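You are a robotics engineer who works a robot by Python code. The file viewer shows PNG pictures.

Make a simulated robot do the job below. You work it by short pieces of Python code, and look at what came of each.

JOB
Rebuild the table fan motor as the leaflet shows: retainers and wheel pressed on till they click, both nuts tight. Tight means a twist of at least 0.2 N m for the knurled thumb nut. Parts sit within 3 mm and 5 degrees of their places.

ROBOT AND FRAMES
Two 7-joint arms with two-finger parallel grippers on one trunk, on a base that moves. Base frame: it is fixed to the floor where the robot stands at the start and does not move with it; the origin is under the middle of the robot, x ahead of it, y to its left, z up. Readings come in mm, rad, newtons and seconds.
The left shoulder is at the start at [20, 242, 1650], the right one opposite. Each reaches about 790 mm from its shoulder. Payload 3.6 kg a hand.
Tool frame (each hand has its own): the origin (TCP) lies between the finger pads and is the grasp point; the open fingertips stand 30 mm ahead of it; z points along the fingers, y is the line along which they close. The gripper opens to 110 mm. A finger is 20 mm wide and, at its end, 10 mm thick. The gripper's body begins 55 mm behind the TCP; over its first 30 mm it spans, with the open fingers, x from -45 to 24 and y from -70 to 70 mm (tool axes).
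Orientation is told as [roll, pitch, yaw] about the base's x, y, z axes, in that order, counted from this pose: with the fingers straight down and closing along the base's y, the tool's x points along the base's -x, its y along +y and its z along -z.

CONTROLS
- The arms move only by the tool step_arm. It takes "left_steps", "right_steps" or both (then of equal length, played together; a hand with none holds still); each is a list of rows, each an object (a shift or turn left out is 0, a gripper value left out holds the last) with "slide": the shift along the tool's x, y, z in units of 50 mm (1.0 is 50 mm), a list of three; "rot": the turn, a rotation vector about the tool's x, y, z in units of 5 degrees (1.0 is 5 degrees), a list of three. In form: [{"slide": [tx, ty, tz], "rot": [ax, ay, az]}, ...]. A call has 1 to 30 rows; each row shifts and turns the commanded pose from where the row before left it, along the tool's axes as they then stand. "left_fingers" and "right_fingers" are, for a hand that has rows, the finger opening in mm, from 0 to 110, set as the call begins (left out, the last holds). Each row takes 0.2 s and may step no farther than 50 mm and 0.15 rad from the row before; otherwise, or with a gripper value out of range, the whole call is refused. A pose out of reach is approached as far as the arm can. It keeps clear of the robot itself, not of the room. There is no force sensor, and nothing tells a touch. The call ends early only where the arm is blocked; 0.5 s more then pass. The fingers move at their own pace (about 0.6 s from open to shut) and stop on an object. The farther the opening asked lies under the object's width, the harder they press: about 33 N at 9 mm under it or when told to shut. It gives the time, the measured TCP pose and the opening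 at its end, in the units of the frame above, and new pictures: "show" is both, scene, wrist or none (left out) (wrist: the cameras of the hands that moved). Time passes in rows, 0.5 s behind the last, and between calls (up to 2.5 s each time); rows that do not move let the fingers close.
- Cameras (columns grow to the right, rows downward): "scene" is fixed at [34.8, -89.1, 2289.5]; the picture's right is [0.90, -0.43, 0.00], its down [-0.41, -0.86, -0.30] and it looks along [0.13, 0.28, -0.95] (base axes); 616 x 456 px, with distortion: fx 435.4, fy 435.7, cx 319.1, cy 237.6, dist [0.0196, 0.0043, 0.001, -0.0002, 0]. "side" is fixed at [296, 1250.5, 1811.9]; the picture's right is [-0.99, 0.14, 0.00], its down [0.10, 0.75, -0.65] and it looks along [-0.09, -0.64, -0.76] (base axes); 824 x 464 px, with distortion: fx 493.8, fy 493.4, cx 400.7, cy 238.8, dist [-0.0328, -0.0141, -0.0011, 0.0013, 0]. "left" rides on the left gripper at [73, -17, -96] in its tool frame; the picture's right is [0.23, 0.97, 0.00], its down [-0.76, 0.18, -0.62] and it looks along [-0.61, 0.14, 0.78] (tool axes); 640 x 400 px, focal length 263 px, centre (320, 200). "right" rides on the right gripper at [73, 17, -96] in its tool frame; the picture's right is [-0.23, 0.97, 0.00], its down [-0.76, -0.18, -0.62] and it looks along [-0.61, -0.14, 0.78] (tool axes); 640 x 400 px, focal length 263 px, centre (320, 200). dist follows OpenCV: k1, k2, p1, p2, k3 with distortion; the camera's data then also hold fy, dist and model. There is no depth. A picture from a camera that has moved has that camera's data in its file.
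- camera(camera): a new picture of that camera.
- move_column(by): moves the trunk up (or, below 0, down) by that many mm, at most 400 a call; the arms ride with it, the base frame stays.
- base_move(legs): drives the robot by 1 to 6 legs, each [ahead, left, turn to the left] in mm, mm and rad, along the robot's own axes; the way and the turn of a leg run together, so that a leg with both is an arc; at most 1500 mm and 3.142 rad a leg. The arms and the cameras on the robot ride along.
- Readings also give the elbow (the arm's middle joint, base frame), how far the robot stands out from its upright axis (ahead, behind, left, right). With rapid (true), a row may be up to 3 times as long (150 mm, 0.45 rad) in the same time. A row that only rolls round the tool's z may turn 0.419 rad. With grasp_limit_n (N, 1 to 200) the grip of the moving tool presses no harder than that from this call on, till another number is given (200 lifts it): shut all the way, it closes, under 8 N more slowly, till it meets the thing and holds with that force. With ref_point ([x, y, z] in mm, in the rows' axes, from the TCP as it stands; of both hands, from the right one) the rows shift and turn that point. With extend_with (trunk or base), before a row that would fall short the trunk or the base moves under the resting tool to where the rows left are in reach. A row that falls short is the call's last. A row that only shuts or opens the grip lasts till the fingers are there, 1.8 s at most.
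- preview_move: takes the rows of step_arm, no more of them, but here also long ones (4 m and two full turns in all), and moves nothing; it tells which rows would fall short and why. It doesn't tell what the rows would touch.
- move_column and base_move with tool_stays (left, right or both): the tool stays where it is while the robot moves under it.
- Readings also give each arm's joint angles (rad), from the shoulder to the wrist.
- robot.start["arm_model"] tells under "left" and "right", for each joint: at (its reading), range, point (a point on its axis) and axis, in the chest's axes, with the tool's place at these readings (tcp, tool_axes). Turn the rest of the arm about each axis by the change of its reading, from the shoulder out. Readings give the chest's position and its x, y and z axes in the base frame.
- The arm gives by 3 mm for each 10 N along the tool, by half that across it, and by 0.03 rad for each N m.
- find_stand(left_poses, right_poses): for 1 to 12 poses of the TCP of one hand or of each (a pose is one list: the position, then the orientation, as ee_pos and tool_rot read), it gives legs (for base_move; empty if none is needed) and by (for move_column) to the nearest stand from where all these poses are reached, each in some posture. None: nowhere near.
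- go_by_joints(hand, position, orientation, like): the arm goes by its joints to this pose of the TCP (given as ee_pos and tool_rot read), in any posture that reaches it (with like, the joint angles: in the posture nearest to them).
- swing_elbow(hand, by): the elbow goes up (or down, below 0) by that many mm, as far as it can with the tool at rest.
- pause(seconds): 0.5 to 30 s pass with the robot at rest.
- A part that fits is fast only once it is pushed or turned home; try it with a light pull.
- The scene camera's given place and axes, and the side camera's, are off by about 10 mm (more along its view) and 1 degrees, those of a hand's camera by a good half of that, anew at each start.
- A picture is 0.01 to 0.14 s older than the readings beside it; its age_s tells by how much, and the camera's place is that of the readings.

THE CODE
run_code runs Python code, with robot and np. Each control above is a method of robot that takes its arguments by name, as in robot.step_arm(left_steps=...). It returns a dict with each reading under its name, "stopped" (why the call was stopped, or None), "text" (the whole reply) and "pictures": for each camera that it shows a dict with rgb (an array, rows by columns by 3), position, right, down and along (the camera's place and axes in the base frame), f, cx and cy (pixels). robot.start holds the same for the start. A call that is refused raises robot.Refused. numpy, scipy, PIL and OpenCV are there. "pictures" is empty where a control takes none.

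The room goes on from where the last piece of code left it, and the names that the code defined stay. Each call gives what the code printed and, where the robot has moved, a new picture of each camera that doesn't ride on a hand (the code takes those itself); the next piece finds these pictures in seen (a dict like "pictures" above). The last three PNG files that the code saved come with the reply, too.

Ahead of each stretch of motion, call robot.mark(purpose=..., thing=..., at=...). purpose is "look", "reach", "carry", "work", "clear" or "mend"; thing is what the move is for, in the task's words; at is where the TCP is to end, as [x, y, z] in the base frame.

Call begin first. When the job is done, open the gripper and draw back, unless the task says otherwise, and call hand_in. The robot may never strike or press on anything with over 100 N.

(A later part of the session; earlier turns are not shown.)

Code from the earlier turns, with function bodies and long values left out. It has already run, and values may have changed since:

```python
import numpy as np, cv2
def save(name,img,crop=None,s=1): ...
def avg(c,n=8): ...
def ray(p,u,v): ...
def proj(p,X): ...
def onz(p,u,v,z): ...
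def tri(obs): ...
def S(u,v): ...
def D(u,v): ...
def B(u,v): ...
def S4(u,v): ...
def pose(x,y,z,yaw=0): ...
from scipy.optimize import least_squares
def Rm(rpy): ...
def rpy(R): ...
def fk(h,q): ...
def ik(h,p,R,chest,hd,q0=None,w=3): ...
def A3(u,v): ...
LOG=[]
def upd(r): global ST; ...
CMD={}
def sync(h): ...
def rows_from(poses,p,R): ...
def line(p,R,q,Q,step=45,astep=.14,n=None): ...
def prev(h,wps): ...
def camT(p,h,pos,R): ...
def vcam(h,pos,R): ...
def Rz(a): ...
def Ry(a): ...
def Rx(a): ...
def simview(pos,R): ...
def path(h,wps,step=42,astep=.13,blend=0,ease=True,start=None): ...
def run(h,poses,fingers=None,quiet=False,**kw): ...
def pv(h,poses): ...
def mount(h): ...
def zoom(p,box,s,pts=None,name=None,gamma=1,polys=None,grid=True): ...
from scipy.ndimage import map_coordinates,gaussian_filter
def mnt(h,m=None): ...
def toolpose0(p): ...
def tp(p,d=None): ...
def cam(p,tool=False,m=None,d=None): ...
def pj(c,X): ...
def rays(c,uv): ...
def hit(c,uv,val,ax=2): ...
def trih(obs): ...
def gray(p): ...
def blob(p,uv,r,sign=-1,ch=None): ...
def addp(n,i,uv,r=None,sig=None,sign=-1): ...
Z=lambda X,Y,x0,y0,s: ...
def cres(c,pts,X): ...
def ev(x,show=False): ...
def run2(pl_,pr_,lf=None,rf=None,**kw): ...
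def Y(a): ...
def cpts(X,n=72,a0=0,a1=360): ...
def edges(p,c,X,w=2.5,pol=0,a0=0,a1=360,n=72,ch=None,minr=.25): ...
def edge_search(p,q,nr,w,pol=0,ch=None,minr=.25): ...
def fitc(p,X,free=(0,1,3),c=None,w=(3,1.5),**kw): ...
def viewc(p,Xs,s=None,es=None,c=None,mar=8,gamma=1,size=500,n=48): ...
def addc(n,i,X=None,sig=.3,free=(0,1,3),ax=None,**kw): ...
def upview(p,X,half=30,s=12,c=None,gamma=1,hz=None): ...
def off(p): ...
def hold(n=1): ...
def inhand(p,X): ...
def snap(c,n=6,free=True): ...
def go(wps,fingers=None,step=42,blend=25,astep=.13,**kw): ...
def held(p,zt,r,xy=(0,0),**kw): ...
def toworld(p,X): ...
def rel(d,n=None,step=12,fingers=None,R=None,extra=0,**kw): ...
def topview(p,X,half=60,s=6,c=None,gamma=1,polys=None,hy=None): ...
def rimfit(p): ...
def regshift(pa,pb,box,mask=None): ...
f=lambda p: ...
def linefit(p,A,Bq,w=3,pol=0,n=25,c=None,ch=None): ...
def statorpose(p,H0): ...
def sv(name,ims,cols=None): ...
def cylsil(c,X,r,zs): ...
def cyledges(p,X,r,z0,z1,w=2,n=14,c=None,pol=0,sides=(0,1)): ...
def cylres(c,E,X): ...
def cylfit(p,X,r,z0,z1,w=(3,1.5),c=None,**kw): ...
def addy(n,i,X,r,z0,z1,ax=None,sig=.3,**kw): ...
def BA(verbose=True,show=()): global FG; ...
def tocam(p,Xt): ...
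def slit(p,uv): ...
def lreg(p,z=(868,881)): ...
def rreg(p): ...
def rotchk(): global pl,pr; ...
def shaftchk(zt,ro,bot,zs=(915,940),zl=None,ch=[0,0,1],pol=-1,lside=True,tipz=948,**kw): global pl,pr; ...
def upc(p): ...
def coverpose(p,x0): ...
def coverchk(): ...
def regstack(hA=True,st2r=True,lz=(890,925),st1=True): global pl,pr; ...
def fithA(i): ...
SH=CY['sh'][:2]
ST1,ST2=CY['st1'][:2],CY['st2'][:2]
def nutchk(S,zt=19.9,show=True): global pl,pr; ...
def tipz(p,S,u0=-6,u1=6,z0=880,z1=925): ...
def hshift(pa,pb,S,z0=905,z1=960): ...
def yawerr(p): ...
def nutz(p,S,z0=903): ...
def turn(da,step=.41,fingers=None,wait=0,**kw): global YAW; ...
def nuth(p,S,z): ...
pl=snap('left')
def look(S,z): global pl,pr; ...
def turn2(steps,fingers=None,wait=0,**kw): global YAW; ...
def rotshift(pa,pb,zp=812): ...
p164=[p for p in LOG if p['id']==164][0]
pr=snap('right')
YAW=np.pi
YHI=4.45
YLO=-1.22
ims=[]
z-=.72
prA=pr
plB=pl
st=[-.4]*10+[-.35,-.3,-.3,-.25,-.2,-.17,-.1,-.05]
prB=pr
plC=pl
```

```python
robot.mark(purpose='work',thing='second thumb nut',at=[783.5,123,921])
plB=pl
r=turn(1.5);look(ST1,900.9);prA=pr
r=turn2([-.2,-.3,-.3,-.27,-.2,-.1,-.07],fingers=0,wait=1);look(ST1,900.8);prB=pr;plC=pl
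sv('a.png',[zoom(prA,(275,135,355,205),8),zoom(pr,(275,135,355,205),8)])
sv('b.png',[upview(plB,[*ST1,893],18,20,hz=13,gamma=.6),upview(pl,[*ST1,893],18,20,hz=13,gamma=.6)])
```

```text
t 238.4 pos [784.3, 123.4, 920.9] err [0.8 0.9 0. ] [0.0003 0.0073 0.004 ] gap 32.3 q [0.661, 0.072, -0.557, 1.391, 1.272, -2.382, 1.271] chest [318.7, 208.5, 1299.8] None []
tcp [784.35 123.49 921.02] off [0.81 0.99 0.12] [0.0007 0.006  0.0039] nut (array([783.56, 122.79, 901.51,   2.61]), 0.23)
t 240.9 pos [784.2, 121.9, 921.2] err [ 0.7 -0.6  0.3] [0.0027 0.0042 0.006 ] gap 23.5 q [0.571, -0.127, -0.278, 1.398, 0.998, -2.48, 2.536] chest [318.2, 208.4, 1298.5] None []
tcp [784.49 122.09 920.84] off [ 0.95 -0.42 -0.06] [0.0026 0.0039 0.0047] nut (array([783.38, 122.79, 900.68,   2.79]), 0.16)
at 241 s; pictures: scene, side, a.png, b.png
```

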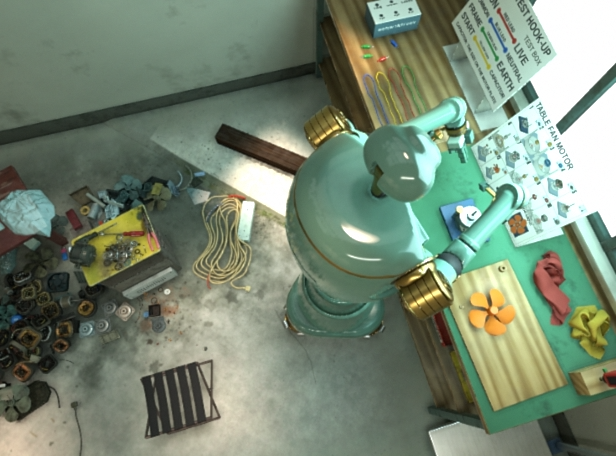

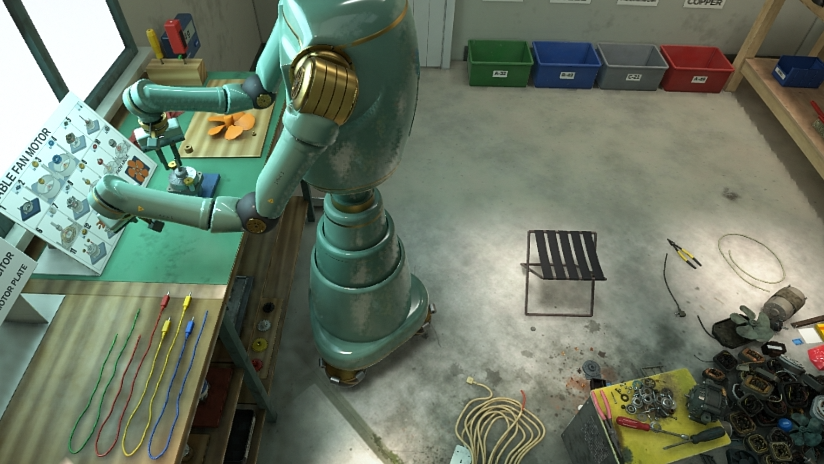

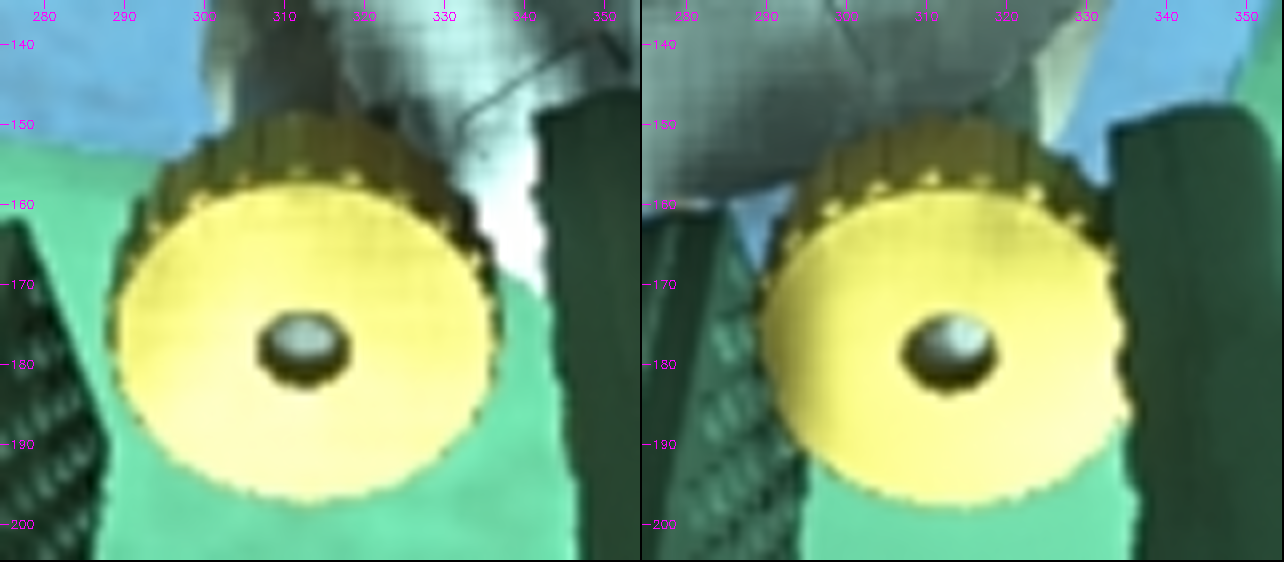

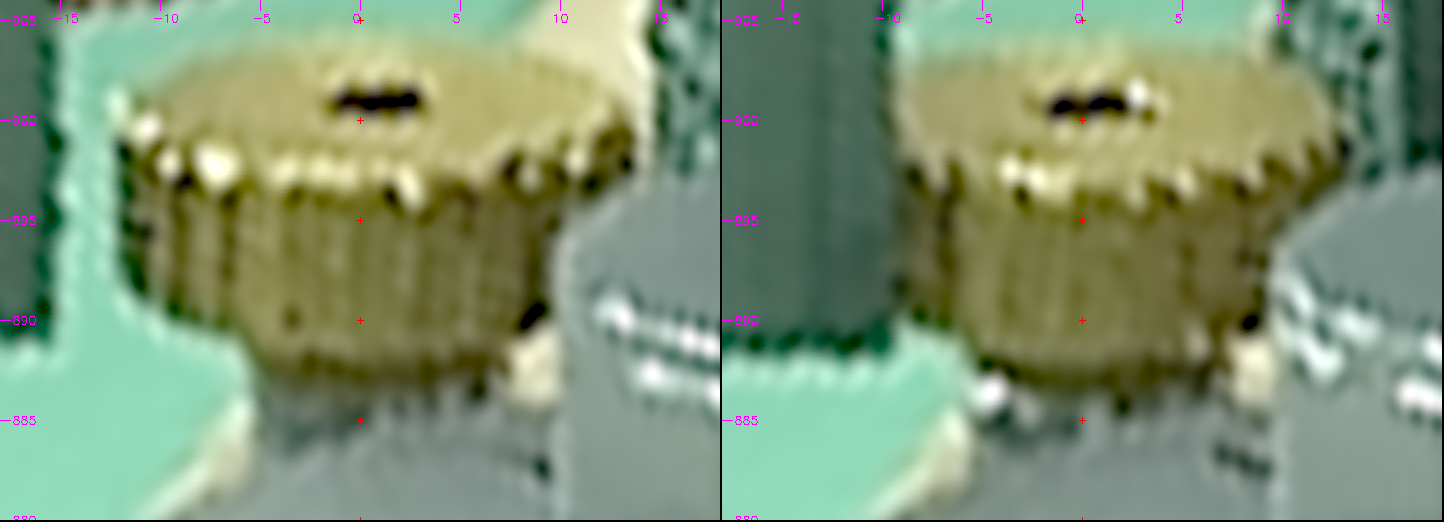

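```python
robot.mark(purpose='clear',thing='second thumb nut',at=[783.5,123,921])
r=run('right',hold(1),fingers=32);look(ST1,900.8)
print(rotshift(prB,pr))
p0=[p for p in LOG if p['cam']=='right' and abs(p['id']-prA['id'])<=2];print([p['id'] for p in p0])
sv('a.png',[zoom(p0[0],(275,135,355,205),8),zoom(pr,(275,135,355,205),8)])
sv('b.png',[upview(plB,[*ST1,893],18,20,hz=13,gamma=.6),upview(pl,[*ST1,893],18,20,hz=13,gamma=.6)])
```

```text
t 241.6 pos [783.6, 122.5, 921.3] err [ 0.1 -0.   0.4] [ 0.0014  0.0048 -0.006 ] gap 32.5 q [0.569, -0.131, -0.274, 1.4, 0.995, -2.482, 2.546] chest [318.4, 208.1, 1298.5] None []
tcp [783.61 122.85 921.82] off [0.08 0.34 0.92] [ 0.0016  0.0037 -0.0069] nut (array([782.51, 122.79, 901.12,   2.69]), 0.19)
(array([  1.32,  -0.17,  -1.82,  -1.27,  -4.02, -27.9 ]), 229, np.float64(0.348))
[193, 195, 197]
at 242 s; pictures: scene, side, a.png, b.png
```

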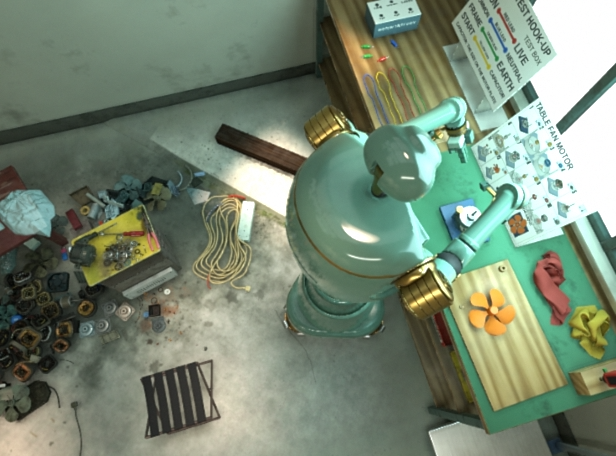

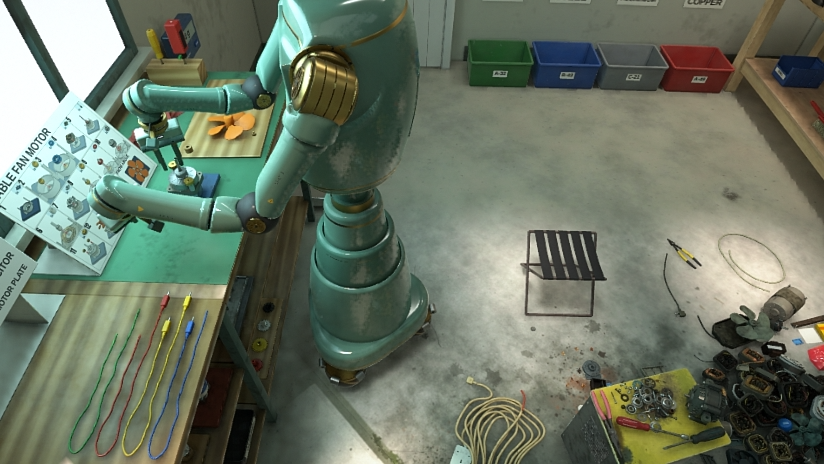

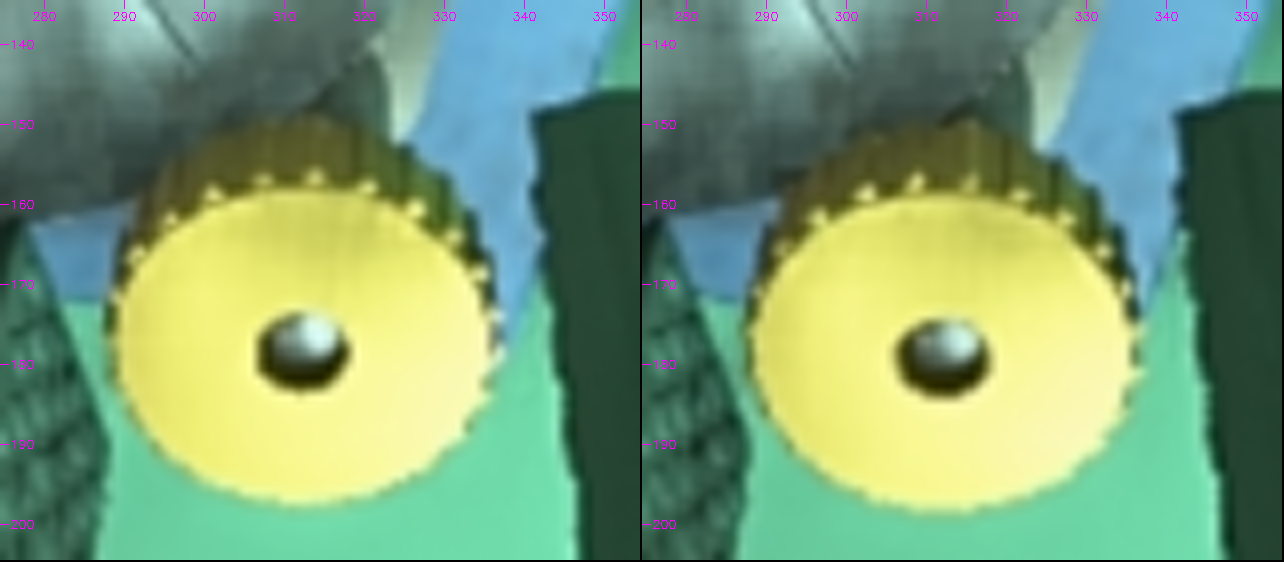

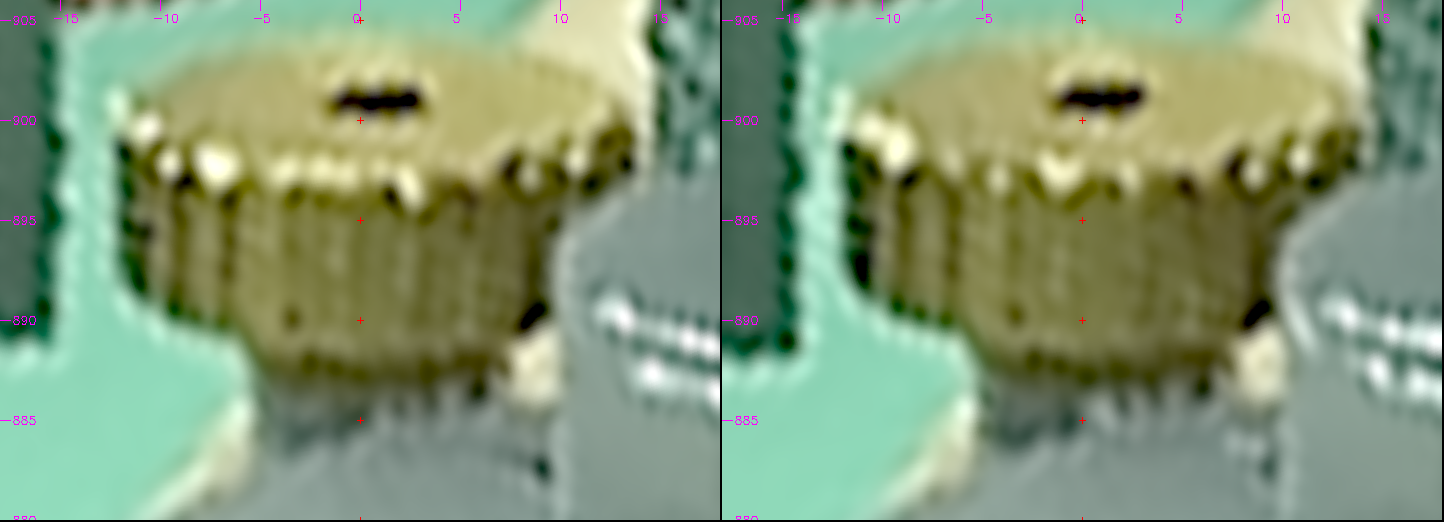

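```python
WH=np.array([673.,-156.])
c=[]
for p in LOG:
    C=cam(p);v=(np.array([*WH,845])-C[0])@C[1]
    if v[2]<=0: continue
    u=pj(C,[[*WH,845]])[0]
    if 30<u[0]<610 and 25<u[1]<(255 if p['cam']=='right' else 380): c.append((round(float(np.linalg.norm(v))),p['id'],p['cam'],u.round(0).tolist(),C[0].round(0).tolist(),round(p.get('t',0))))
c.sort();print(*c[:14],sep='\n')
byid={p['id']:p for p in LOG}
ims=[]
seenpos=[]
for d,i,cm,u,P,t in c:
    if any(np.linalg.norm(np.array(P)-q)<40 for q in seenpos): continue
    seenpos.append(np.array(P));h=int(263*100/d);s=max(2,int(250/h))
    ims.append(cv2.resize(zoom(byid[i],(u[0]-h,u[1]-h,u[0]+h,u[1]+h),s),(500,500)));print('use',i,d)
    if len(ims)==6: break
sv('a.png',ims[:3]);sv('b.png',ims[3:])
u=pj(cam(pl),[[*WH,840]])[0];sv('c.png',[zoom(pl,(u[0]-55,u[1]-35,u[0]+55,u[1]+30),9),zoom(p164,(0,130,230,330),3)])
```

```text
(163, 81, 'right', [103.0, 26.0], [684.0, -64.0, 980.0], 0)
(169, 11, 'right', [50.0, 207.0], [626.0, -22.0, 937.0], 0)
(171, 13, 'right', [56.0, 202.0], [627.0, -22.0, 940.0], 0)
(202, 10, 'right', [117.0, 148.0], [630.0, -22.0, 989.0], 0)
(282, 56, 'right', [550.0, 254.0], [472.0, -298.0, 983.0], 0)
(317, 3, 'right', [442.0, 157.0], [511.0, -262.0, 1096.0], 0)
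(317, 6, 'right', [442.0, 158.0], [510.0, -262.0, 1096.0], 0)
(441, 1, 'right', [406.0, 111.0], [511.0, -262.0, 1241.0], 0)
(605, 7, 'left', [102.0, 194.0], [311.0, 152.0, 1219.0], 0)
(701, 8, 'right', [519.0, 230.0], [193.0, -479.0, 1241.0], 0)
use 81 163
use 11 169
use 10 202
use 56 282
use 3 317
use 1 441
at 242 s; pictures: a.png, b.png, c.png
```

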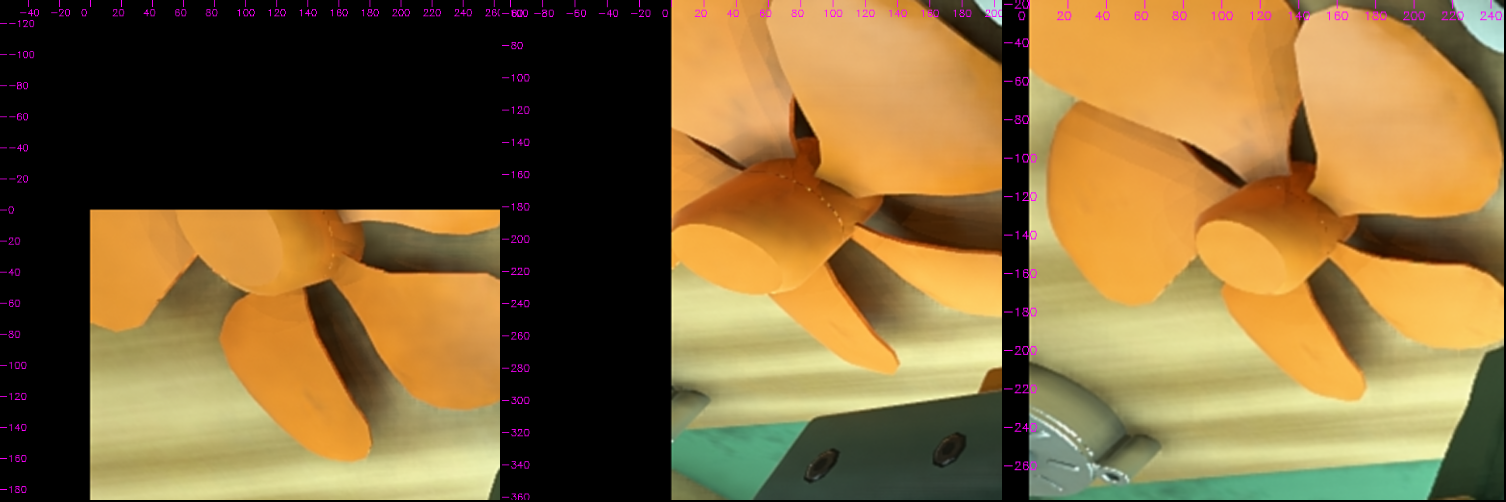

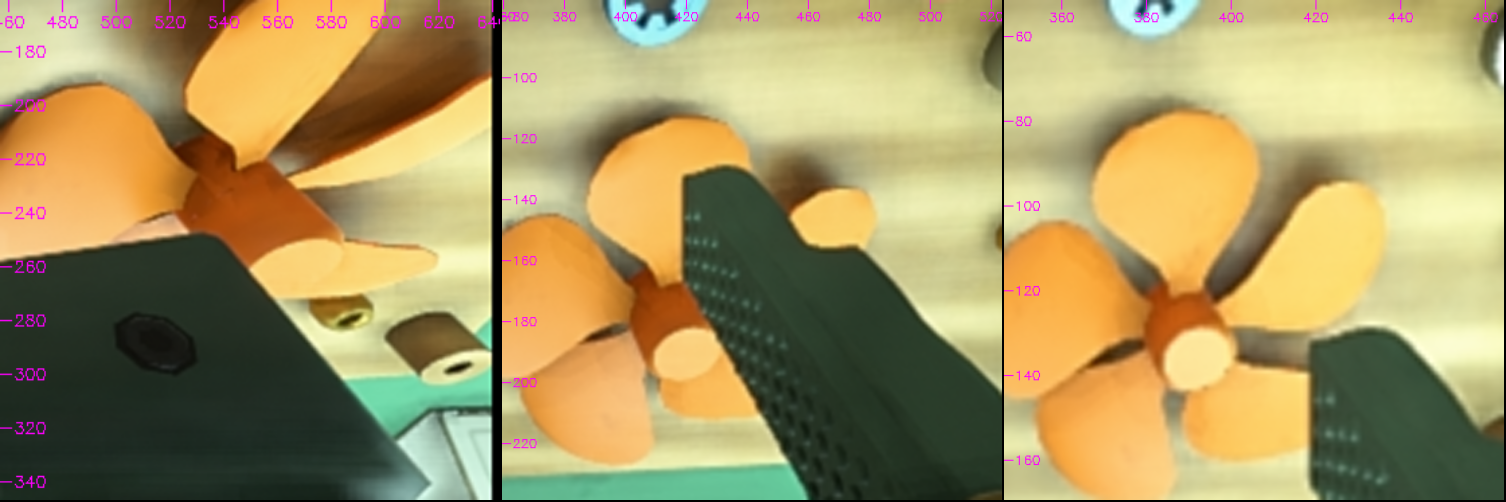

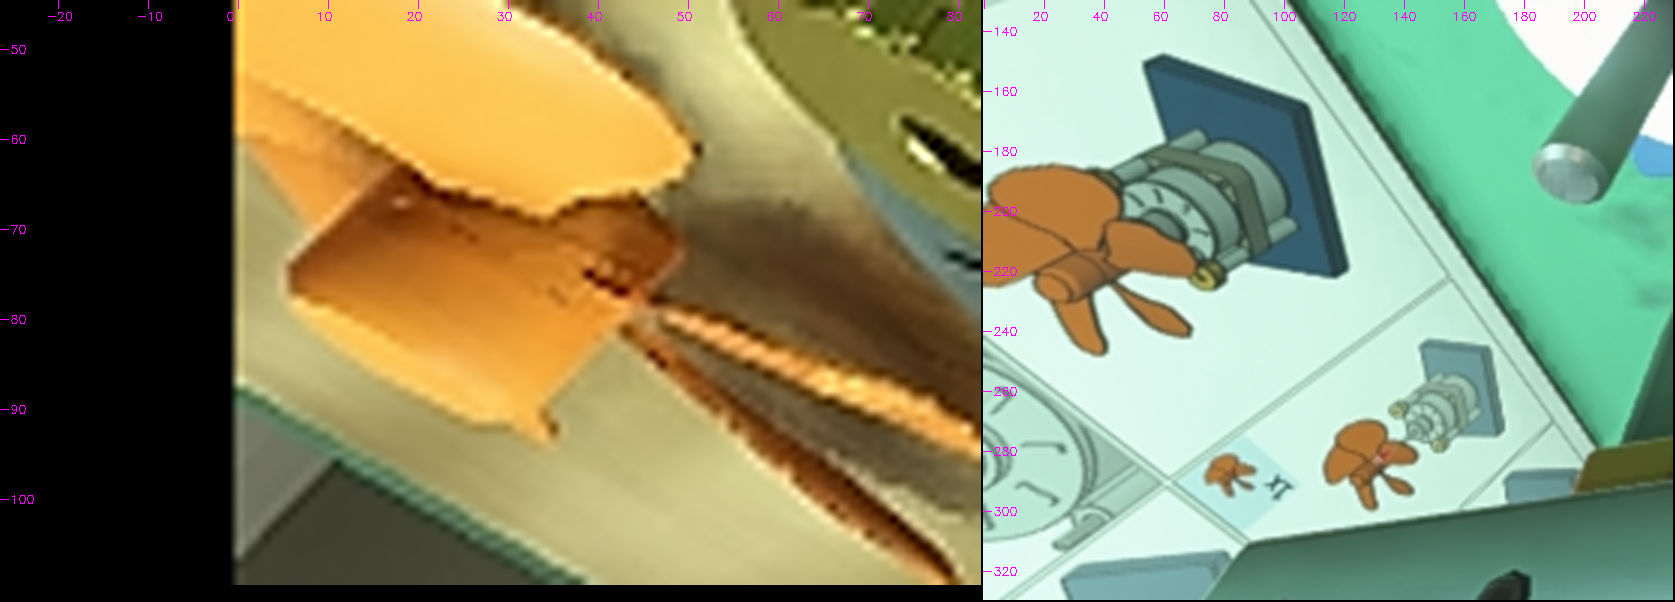

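```python
ims=[];E=[]
for i in (10,11,81,56):
    p=byid[i];X,e,rms=fitc(p,[*WH,851,12.5],w=(6,3,1.5),ch=(0,.6,.4),pol=-1);print(i,X.round(2),round(rms,2),len(e));E.append((p,e))
    u=pj(cam(p),[[*WH,845]])[0];ims.append(zoom(p,(u[0]-45,u[1]-45,u[0]+45,u[1]+45),4,polys=[e]))
u=pj(cam(pl),[[*WH,840]])[0]
sv('a.png',ims)
f=lambda X:np.concatenate([cres(cam(p),e,X) for p,e in E])
s=least_squares(f,[*WH,851,12.5],loss='cauchy',f_scale=.4);print(s.x.round(2),np.median(abs(s.fun)))
HB=s.x
sv('b.png',[upview(pl,[*HB[:2],835],50,7,hz=35),upview(byid[56],[*HB[:2],835],50,7,hz=35)])
sv('c.png',[upview(byid[11],[*HB[:2],835],50,7,hz=35),upview(byid[10],[*HB[:2],835],50,7,hz=35)])
```

```text
10 [ 672.57 -156.12  851.     12.29] 0.16 59
11 [ 671.54 -156.79  851.     12.56] 0.1 25
81 [ 669.37 -151.74  851.     14.75] 0.17 26
56 [ 673.02 -148.17  851.     10.68] 0.26 33
[ 671.63 -153.3   853.8    12.04] 0.6657217396677255
at 242 s; pictures: a.png, b.png, c.png
```

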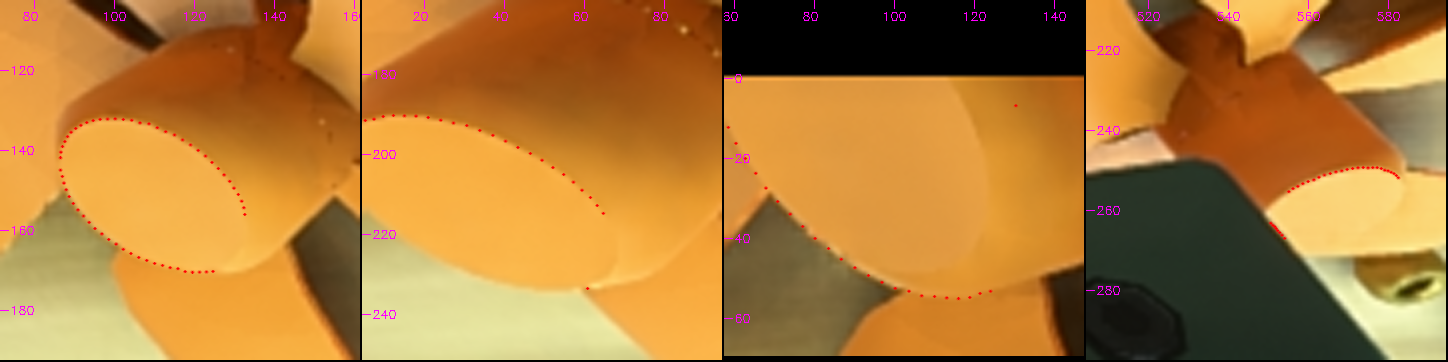

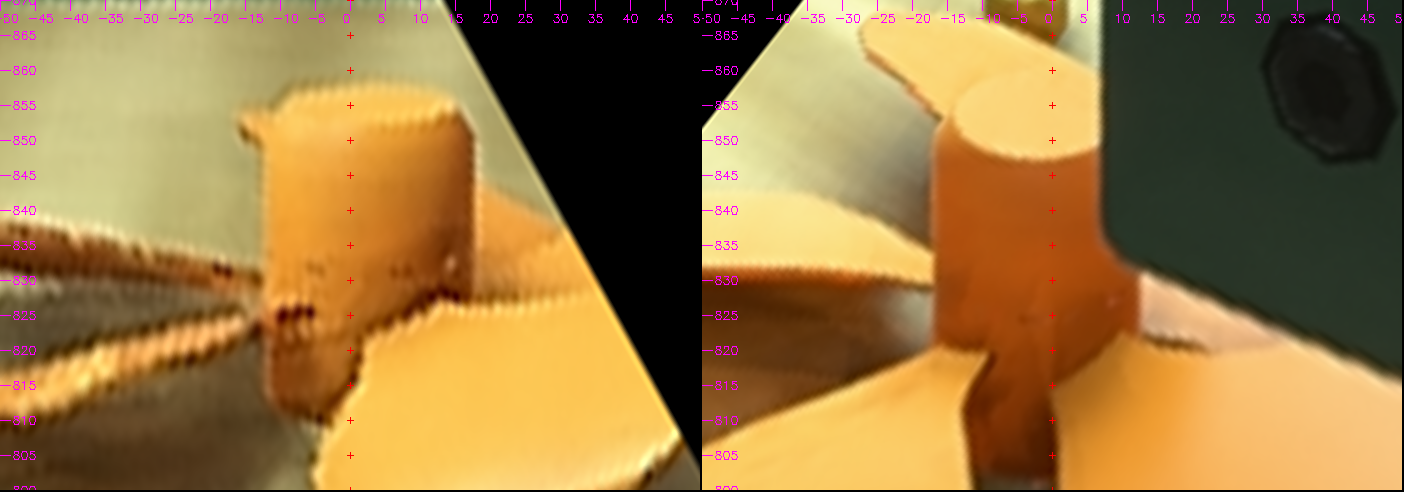

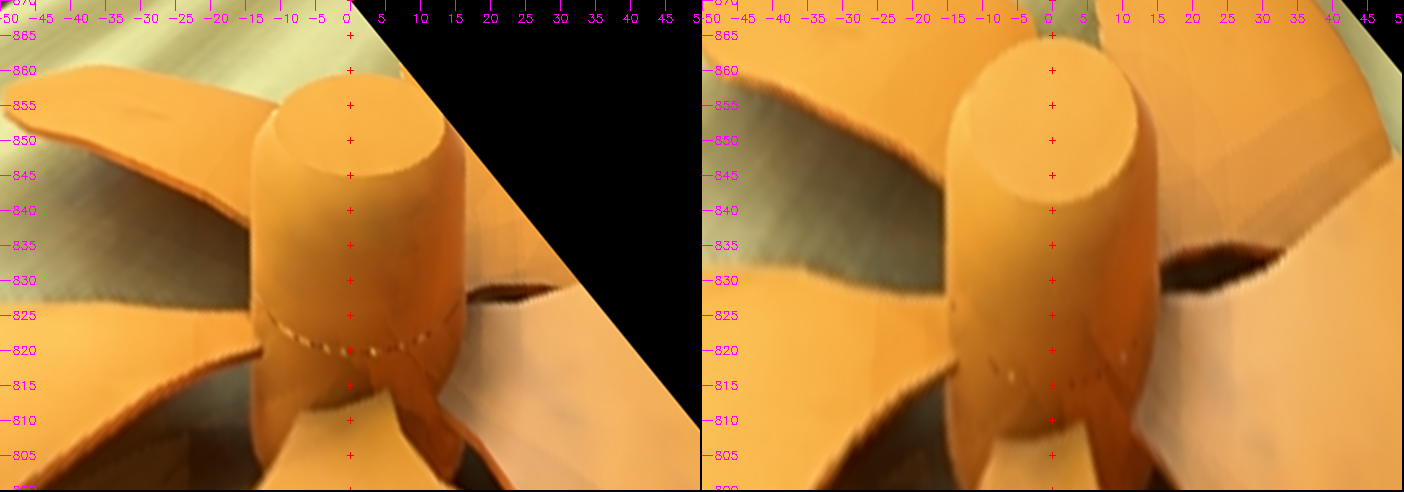

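```python
print(pr['id'])
sc=avg('scene')
sv('a.png',[zoom(pr,(385,125,560,275),6)])
# top view of wheel from the scene camera
for p in (pr,byid[193],p164,pl):
    try: print(p['id'],p['cam'],cam(p)[0].round(0),np.round(cylfit(p,SH[:2],3.9,915,944),2))
    except Exception as e: print(p['id'],'fail',e)
```

```text
199
199 fail setting an array element with a sequence. The requested array has an inhomogeneous shape after 1 dimensions. The detected shape was (3,) + inhomogeneous part.
193 fail setting an array element with a sequence. The requested array has an inhomogeneous shape after 1 dimensions. The detected shape was (3,) + inhomogeneous part.
164 fail setting an array element with a sequence. The requested array has an inhomogeneous shape after 1 dimensions. The detected shape was (3,) + inhomogeneous part.
200 fail setting an array element with a sequence. The requested array has an inhomogeneous shape after 1 dimensions. The detected shape was (3,) + inhomogeneous part.
at 242 s; pictures: a.png
```

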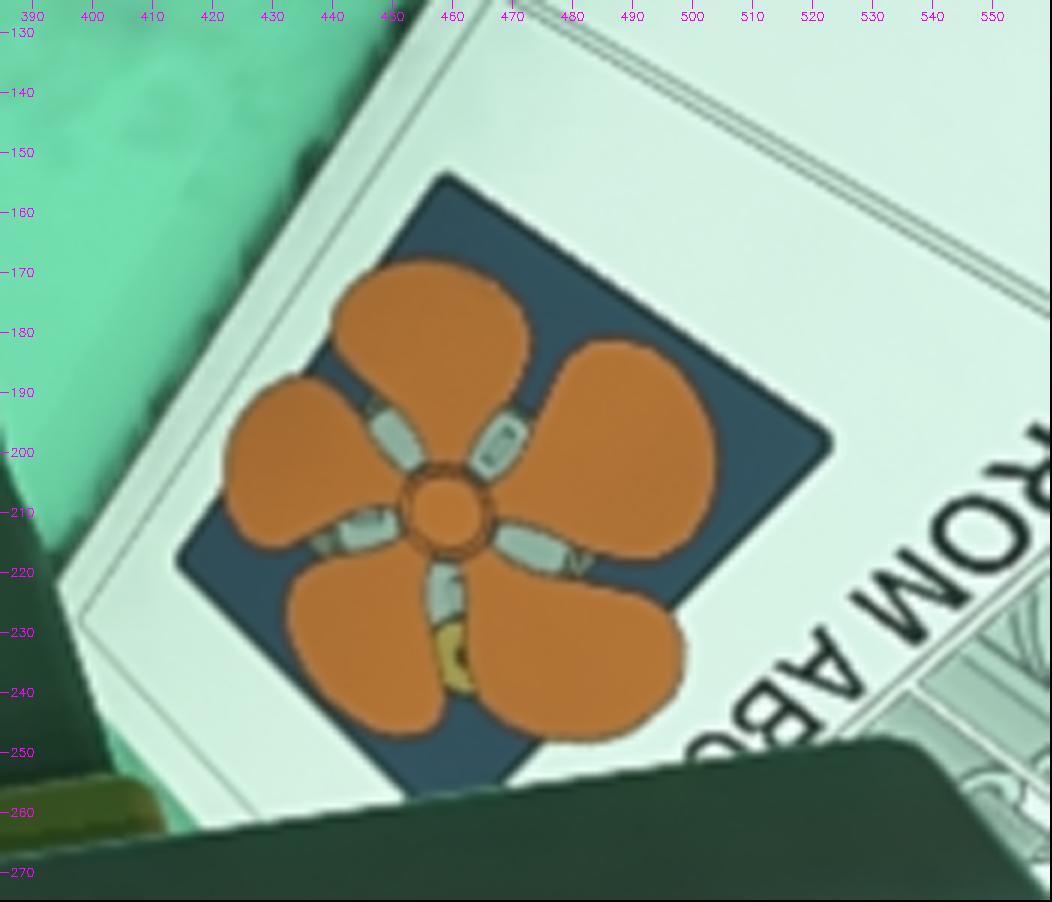

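```python
for p in (pr,byid[193],p164,pl):
    v,X,E_=cylfit(p,SH[:2],3.9,915,944);print(p['id'],p['cam'],cam(p)[0].round(0),v.round(2),X.round(2),len(E_))
src=np.float32([[459,152.5],[524,198.5],[459.3,265],[413.5,218]]);dst=np.float32([[100,500],[100,100],[500,100],[500,500]])
Hm=cv2.getPerspectiveTransform(src,dst);w=cv2.warpPerspective(pr['f32'],Hm,(600,600),flags=cv2.INTER_CUBIC)
m=(w[...,0]-w[...,2]>70)&(w[...,0]-w[...,1]>35);yy,xx=np.nonzero(m);c0=np.array([xx.mean(),yy.mean()]);Cv=np.cov(xx,yy);print(c0,Cv)
asp=np.sqrt(Cv[0,0]/Cv[1,1]);a=np.arctan2(-(xx-c0[0])/asp,-(yy-c0[1]));rr=np.hypot((xx-c0[0])/asp,yy-c0[1])
phL=np.degrees(np.angle(np.exp(5j*a).sum())/5);print('leaflet blade azimuth vs jig x',phL)
g=np.mgrid[100:-100:-.4,100:-100:-.4];W=np.stack([672+g[0],-154+g[1],g[0]*0+826],-1)
uv=proj(sc,W.reshape(-1,3)).reshape(*g[0].shape,2).astype(np.float32);t=cv2.remap(sc['rgb'].astype(np.float32),uv[...,0],uv[...,1],cv2.INTER_CUBIC)
m2=(t[...,0]-t[...,1]>30)&(t[...,0]-t[...,2]>100);cx_,cy_=g[0][m2].mean(),g[1][m2].mean();a2=np.arctan2(g[1][m2]-cy_,g[0][m2]-cx_)
phW=np.degrees(np.angle(np.exp(5j*a2).sum())/5);print('wheel',672+cx_,-154+cy_,phW)
u8=lambda x:np.clip(x,0,255).astype(np.uint8)
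sv('a.png',[u8(w),u8(t),u8(t*m2[...,None])])
```

```text
199 right [ 777.  199. 1015.] [0.55 3.42] [757.05 158.99] 6
193 right [ 781.  200. 1014.] [0.21 4.  ] [756.74 159.14] 6
164 right [ 705.  125. 1015.] [0.26 3.81] [756.42 159.46] 27
200 left [748. 432. 988.] [-1.96  4.02] [754.6  159.19] 22
[299.70745596 299.61618848] [[ 8299.94560126   209.71493176]
 [  209.71493176 13862.86189642]]
leaflet blade azimuth vs jig x -11.803931758144921
wheel 642.2268970974437 -149.51016410738654 35.86661421710289
at 242 s; pictures: a.png
```

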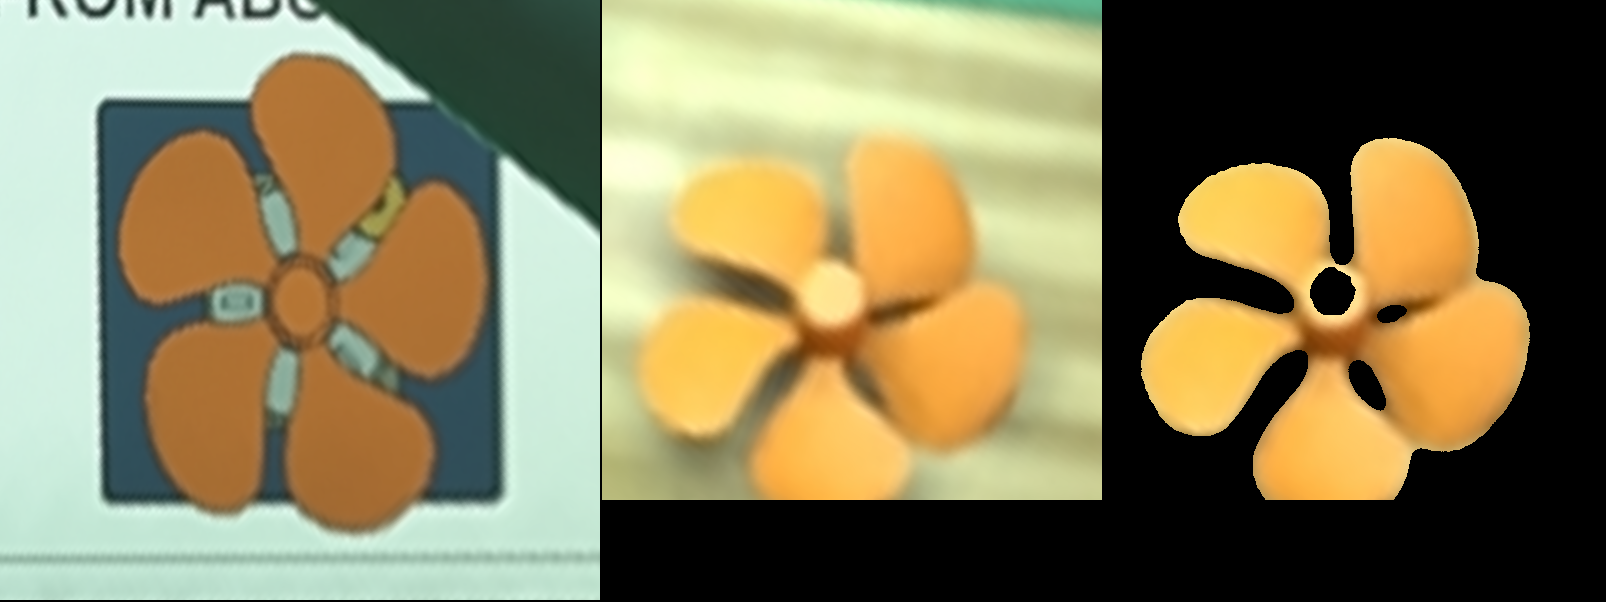

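```python
WH=np.array([671.5,-153.5]);yw=-.25
robot.mark(purpose='reach',thing='wheel',at=[671.5,-153.5,867])
OFF=np.array([0.,.8,.4]);p=CMD['right'][0]+OFF
wps=[(p+[0,0,38],Y(YAW)),([770,60,968],Y(-1.0)),([690,-110,955],Y(-.35)),([*WH,930],Y(yw)),([*WH,900],Y(yw))]
r=go(wps,fingers=46);YAW=yw
pr=snap('right');pl=snap('left');print(pr['id'],tp(pr)[0].round(2),off(pr))
X,e,rms=fitc(pr,[*WH,853.5,12],w=(6,3,1.5),ch=(0,.6,.4),pol=-1);print(X.round(2),rms,len(e))
v,Xc,E_=cylfit(pl,SH[:2],3.9,915,944);print('shaft',v.round(2),Xc.round(2),len(E_))
sv('a.png',[zoom(pr,(100,0,540,270),3,polys=[e])])
sv('b.png',[upview(pl,[*SH[:2],915],60,7,hz=45),topview(pr,[*X[:2],826],90,3.5)])
```

```text
t 245.1 pos [672.1, -153.3, 900.4] err [0.6 1.  0.8] [ 0.0005 -0.0022 -0.007 ] gap 45.6 q [0.225, 1.011, -0.478, 1.881, 1.525, -1.81, 1.388] chest [318.3, 207.9, 1298.5] None []
201 [ 672.3  -153.58  900.18] (array([0.79577251, 0.7201312 , 0.58048791]), array([ 0.00034813, -0.00085965, -0.00764218]))
[ 671.31 -151.83  853.5    12.26] 0.2442681588003911 55
shaft [-0.66  4.29] [755.9  159.23] 12
at 245 s; pictures: scene, side, a.png, b.png
```

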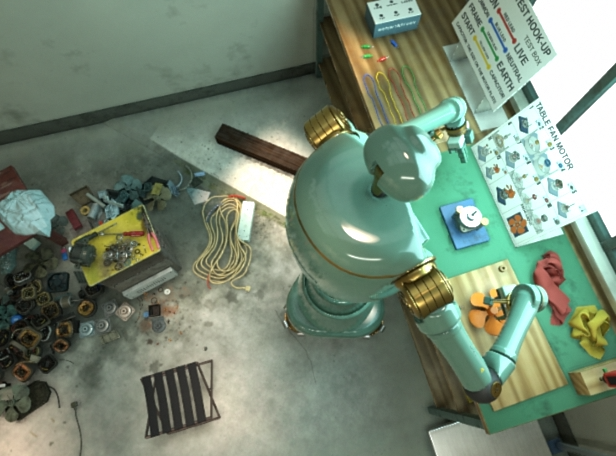

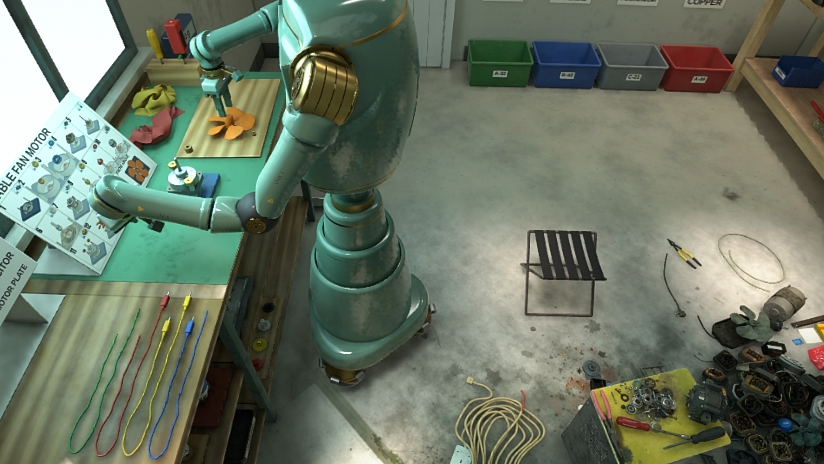

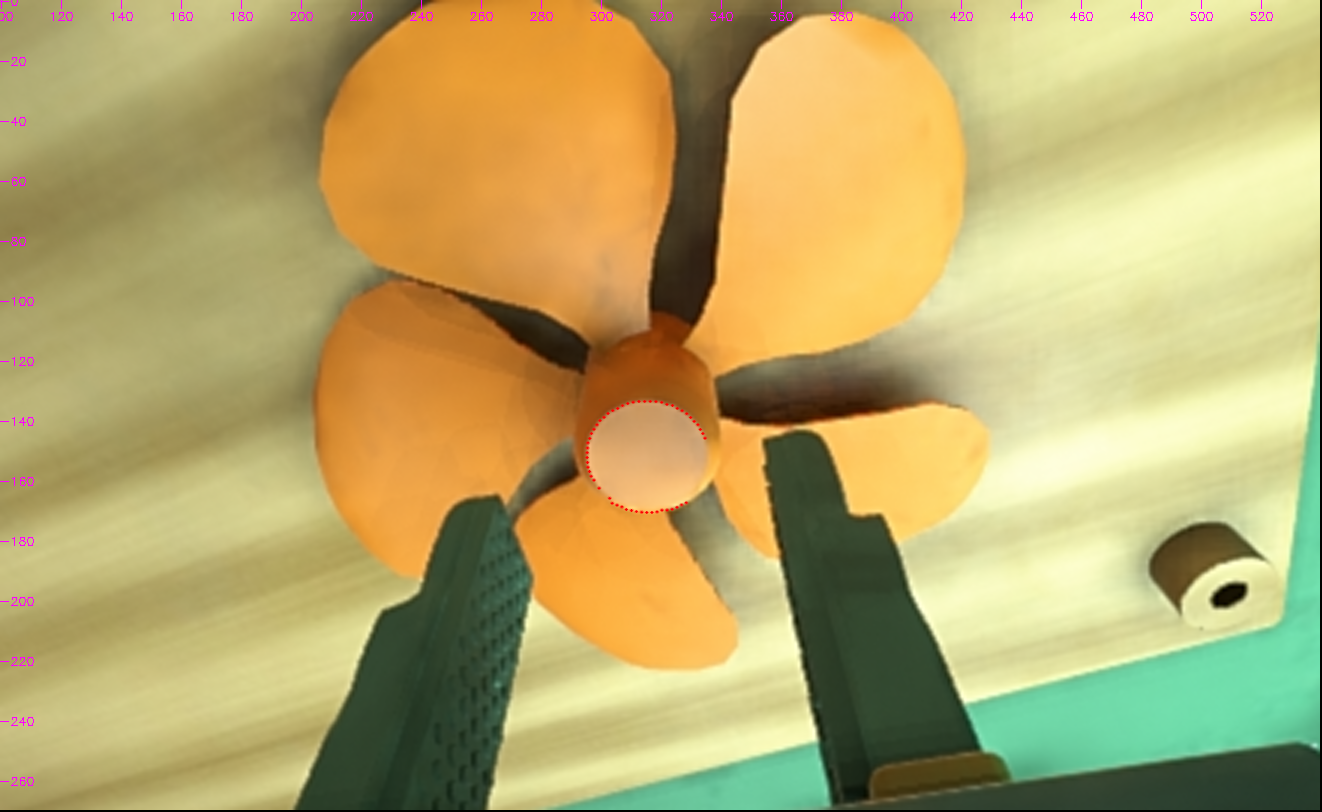

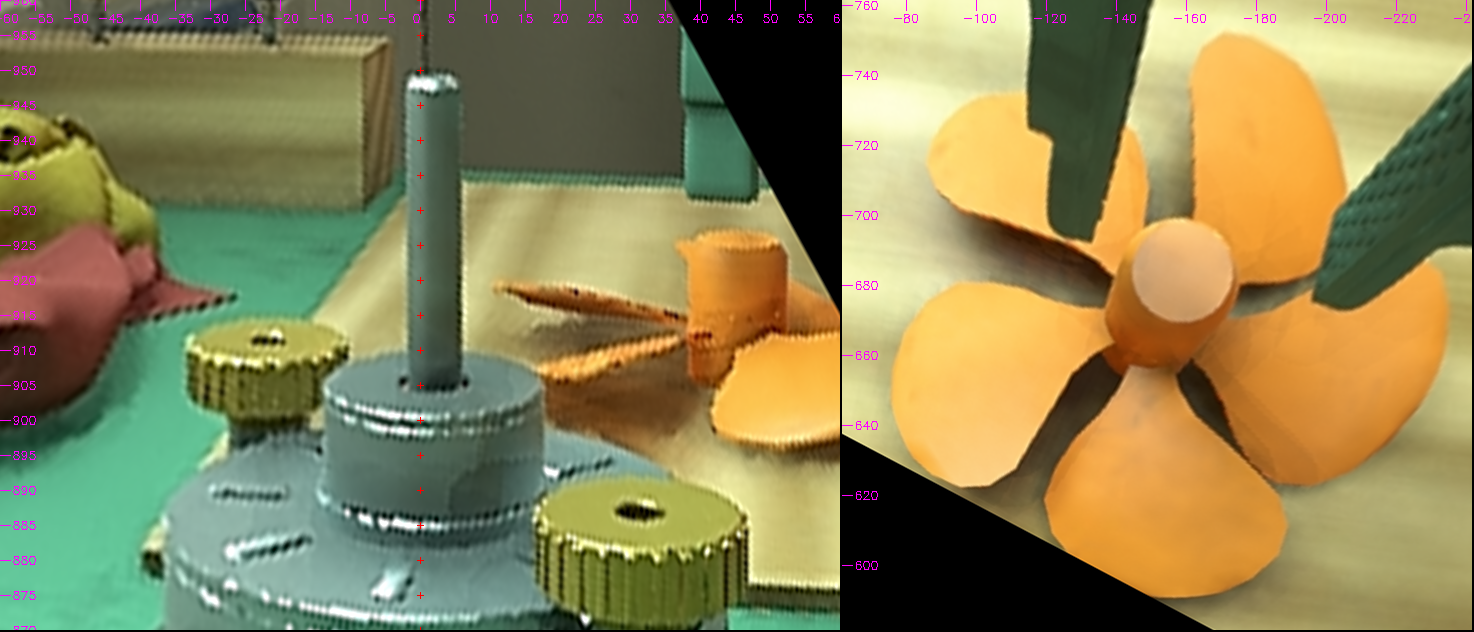

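```python
prW=pr;HBX=X.copy()
byid={p['id']:p for p in LOG};rows=[];ims=[]
for p in LOG:
    if p['cam']!='right' or p['id']<118 or p['id']>200: continue
    c=cam(p);u=pj(c,[[*SH[:2],948],[*SH[:2],915]])
    if not(15<u[:,0].min() and u[:,0].max()<625 and 5<u[:,1].min() and u[:,1].max()<245): continue
    try: v,Xc,E_=cylfit(p,SH[:2],3.95,918,945,w=(4,2.5,1.5))
    except Exception as e: continue
    d=SH[:2]-c[0][:2];d=d/np.linalg.norm(d);n=np.array([-d[1],d[0]])
    print(p['id'],c[0].round(0),n.round(2),v.round(2),len(E_))
    if len(E_)>=18 and abs(v[1]-3.95)<.25: rows.append([*n,v[0]])
rows=np.array(rows);sol=np.linalg.lstsq(rows[:,:2],rows[:,2],rcond=None)[0];print(len(rows),SH[:2]+sol,(rows[:,:2]@sol-rows[:,2]).round(2))
for p in LOG:
    if p['cam']=='left' and p['id']>100 and p['id']%7==0:
        try: v,Xc,E_=cylfit(p,[755,159.3],3.95,912,944);print(p['id'],Xc.round(2),v[1].round(2),len(E_))
        except Exception: pass
```

```text
118 [ 803.  177. 1031.] [ 0.36 -0.93] [-0.4   4.12] 22
120 [ 803.  177. 1031.] [ 0.36 -0.93] [-0.4   4.12] 22
122 [ 804.  177. 1023.] [ 0.34 -0.94] [-0.26  4.06] 24
124 [ 805.  177. 1021.] [ 0.34 -0.94] [-0.47  4.11] 25
126 [ 804.  177. 1018.] [ 0.35 -0.94] [-0.99  4.08] 23
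128 [ 804.  177. 1018.] [ 0.35 -0.94] [-0.69  4.07] 24
130 [ 710.  123. 1017.] [-0.62  0.79] [-0.19  3.81] 25
148 [ 710.  122. 1014.] [-0.63  0.78] [-1.15  3.85] 26
150 [ 672.  147. 1014.] [-0.15  0.99] [-0.85  3.83] 27
158 [ 806.  191. 1016.] [ 0.54 -0.84] [-0.56  3.09] 16
160 [ 756.  123. 1016.] [-1.    0.03] [-0.41  3.8 ] 21
162 [ 706.  125. 1015.] [-0.56  0.83] [0.55 3.85] 27
164 [ 705.  125. 1015.] [-0.56  0.83] [0.26 3.82] 27
175 [ 784.  200. 1017.] [ 0.83 -0.56] [-0.57  3.98] 14
177 [ 823.  189. 1015.] [ 0.4  -0.92] [-0.93  3.84] 22
179 [ 778.  198. 1013.] [ 0.87 -0.49] [-0.43  3.95] 15
181 [ 822.  190. 1015.] [ 0.43 -0.9 ] [-0.22  4.44] 15
183 [ 778.  199. 1015.] [ 0.88 -0.47] [0.84 3.81] 3
185 [ 822.  190. 1014.] [ 0.43 -0.9 ] [0.43 3.92] 12
187 [ 777.  199. 1015.] [ 0.89 -0.46] [-0.86  4.74] 11
189 [ 823.  191. 1015.] [ 0.43 -0.9 ] [0.24 4.1 ] 11
191 [ 781.  199. 1015.] [ 0.85 -0.53] [-1.04  3.9 ] 13
193 [ 781.  200. 1014.] [ 0.86 -0.52] [1.04 3.4 ] 13
195 [ 708.  126. 1015.] [-0.57  0.82] [1.43 3.82] 27
197 [ 777.  198. 1014.] [ 0.88 -0.47] [-0.04  3.98] 13
199 [ 777.  199. 1015.] [ 0.89 -0.46] [0.8  3.33] 8
14 [756.85834583 159.75301415] [ 0.03  0.04 -0.11  0.09  0.62  0.32  0.41  1.36  1.31  0.13 -0.29 -0.01  0.59 -1.18]
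105 [756.75 159.34] 3.91 19
119 [756.46 159.33] 3.93 23
133 [756.21 159.33] 4.14 14
147 [755.51 159.31] 3.76 13
161 [755.48 159.31] 4.64 13
182 [754.61 159.29] 4.0 24
196 [754.48 159.29] 3.92 18
at 245 s; pictures: none, as the robot has not moved
```

```python
A_=byid[119];A0=byid[105]
def ureg(pa,pb,X,half,hz):
    a=upview(pa,X,half,4,hz=hz).astype(np.float32).mean(2);b=upview(pb,X,half,4,hz=hz).astype(np.float32).mean(2)
    c=cam(pa);
    def raw(p):
        c=cam(p);Xa=np.array(X,float);d=Xa-cam(pa)[0];d[2]=0;d/=np.linalg.norm(d);rt=np.array([d[1],-d[0],0])
        A,Bm=np.meshgrid(np.arange(-half,half,.25),np.arange(hz,-hz,-.25));W=Xa+A[...,None]*rt+Bm[...,None]*np.array([0,0,1.])
        uv=pj(c,W.reshape(-1,3)).reshape(*A.shape,2).astype(np.float32);g=cv2.remap(p['f32'].mean(2).astype(np.float32),uv[...,0],uv[...,1],cv2.INTER_CUBIC)
        return (gaussian_filter(g,2)-gaussian_filter(g,14)).astype(np.float32)
    W=np.eye(2,3,dtype=np.float32)
    try: cc,W=cv2.findTransformECC(raw(pa),raw(pb),W,cv2.MOTION_TRANSLATION,(3,200,1e-5),None,1)
    except Exception: return None
    return (W[:,2]/4).round(2),round(cc,2)
regs={'block':([850,-425,845],50,35),'rag':([860,-100,820],40,18),'jig corner':([812,215,812],18,12),'rear cover':([756,200,832],30,12),'stator':([770,200,857],28,8),'cover':([765,190,875],22,9),'cap':([756,160,895],19,11),'shaft':([756,160,930],8,20)}
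for k,(X_,h,hz) in regs.items(): print(k,[ureg(A_,byid[i],X_,h,hz) for i in (147,165,202)])
sv('a.png',[upview(A_,[756,160,865],85,4.4,hz=90),upview(pl,[756,160,865],85,4.4,hz=90)])
```

```text
block [(array([-0.85,  1.15], dtype=float32), 0.93), (array([0.27, 1.59], dtype=float32), 0.94), (array([0.48, 0.09], dtype=float32), 0.96)]
rag [(array([-0.54,  1.1 ], dtype=float32), 0.93), (array([0.52, 1.37], dtype=float32), 0.94), (array([0.19, 0.42], dtype=float32), 0.58)]
jig corner [(array([-0.54,  0.67], dtype=float32), 0.97), (array([-1.78,  0.03], dtype=float32), 0.98), (array([0.63, 0.05], dtype=float32), 0.99)]
rear cover [(array([-0.01,  0.92], dtype=float32), 0.89), (array([0.72, 0.83], dtype=float32), 0.84), (array([0.81, 0.07], dtype=float32), 0.92)]
stator [(array([-0.13,  0.97], dtype=float32), 0.99), (array([0.5 , 0.97], dtype=float32), 0.98), (array([0.68, 0.1 ], dtype=float32), 0.99)]
cover [None, None, (array([0.68, 0.18], dtype=float32), 0.87)]
cap [(array([-0.41,  0.95], dtype=float32), 0.69), (array([0.19, 1.  ], dtype=float32), 0.58), (array([1.16, 0.32], dtype=float32), 0.79)]
shaft [None, None, (array([1.84, 0.41], dtype=float32), 0.97)]
at 245 s; pictures: a.png
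```

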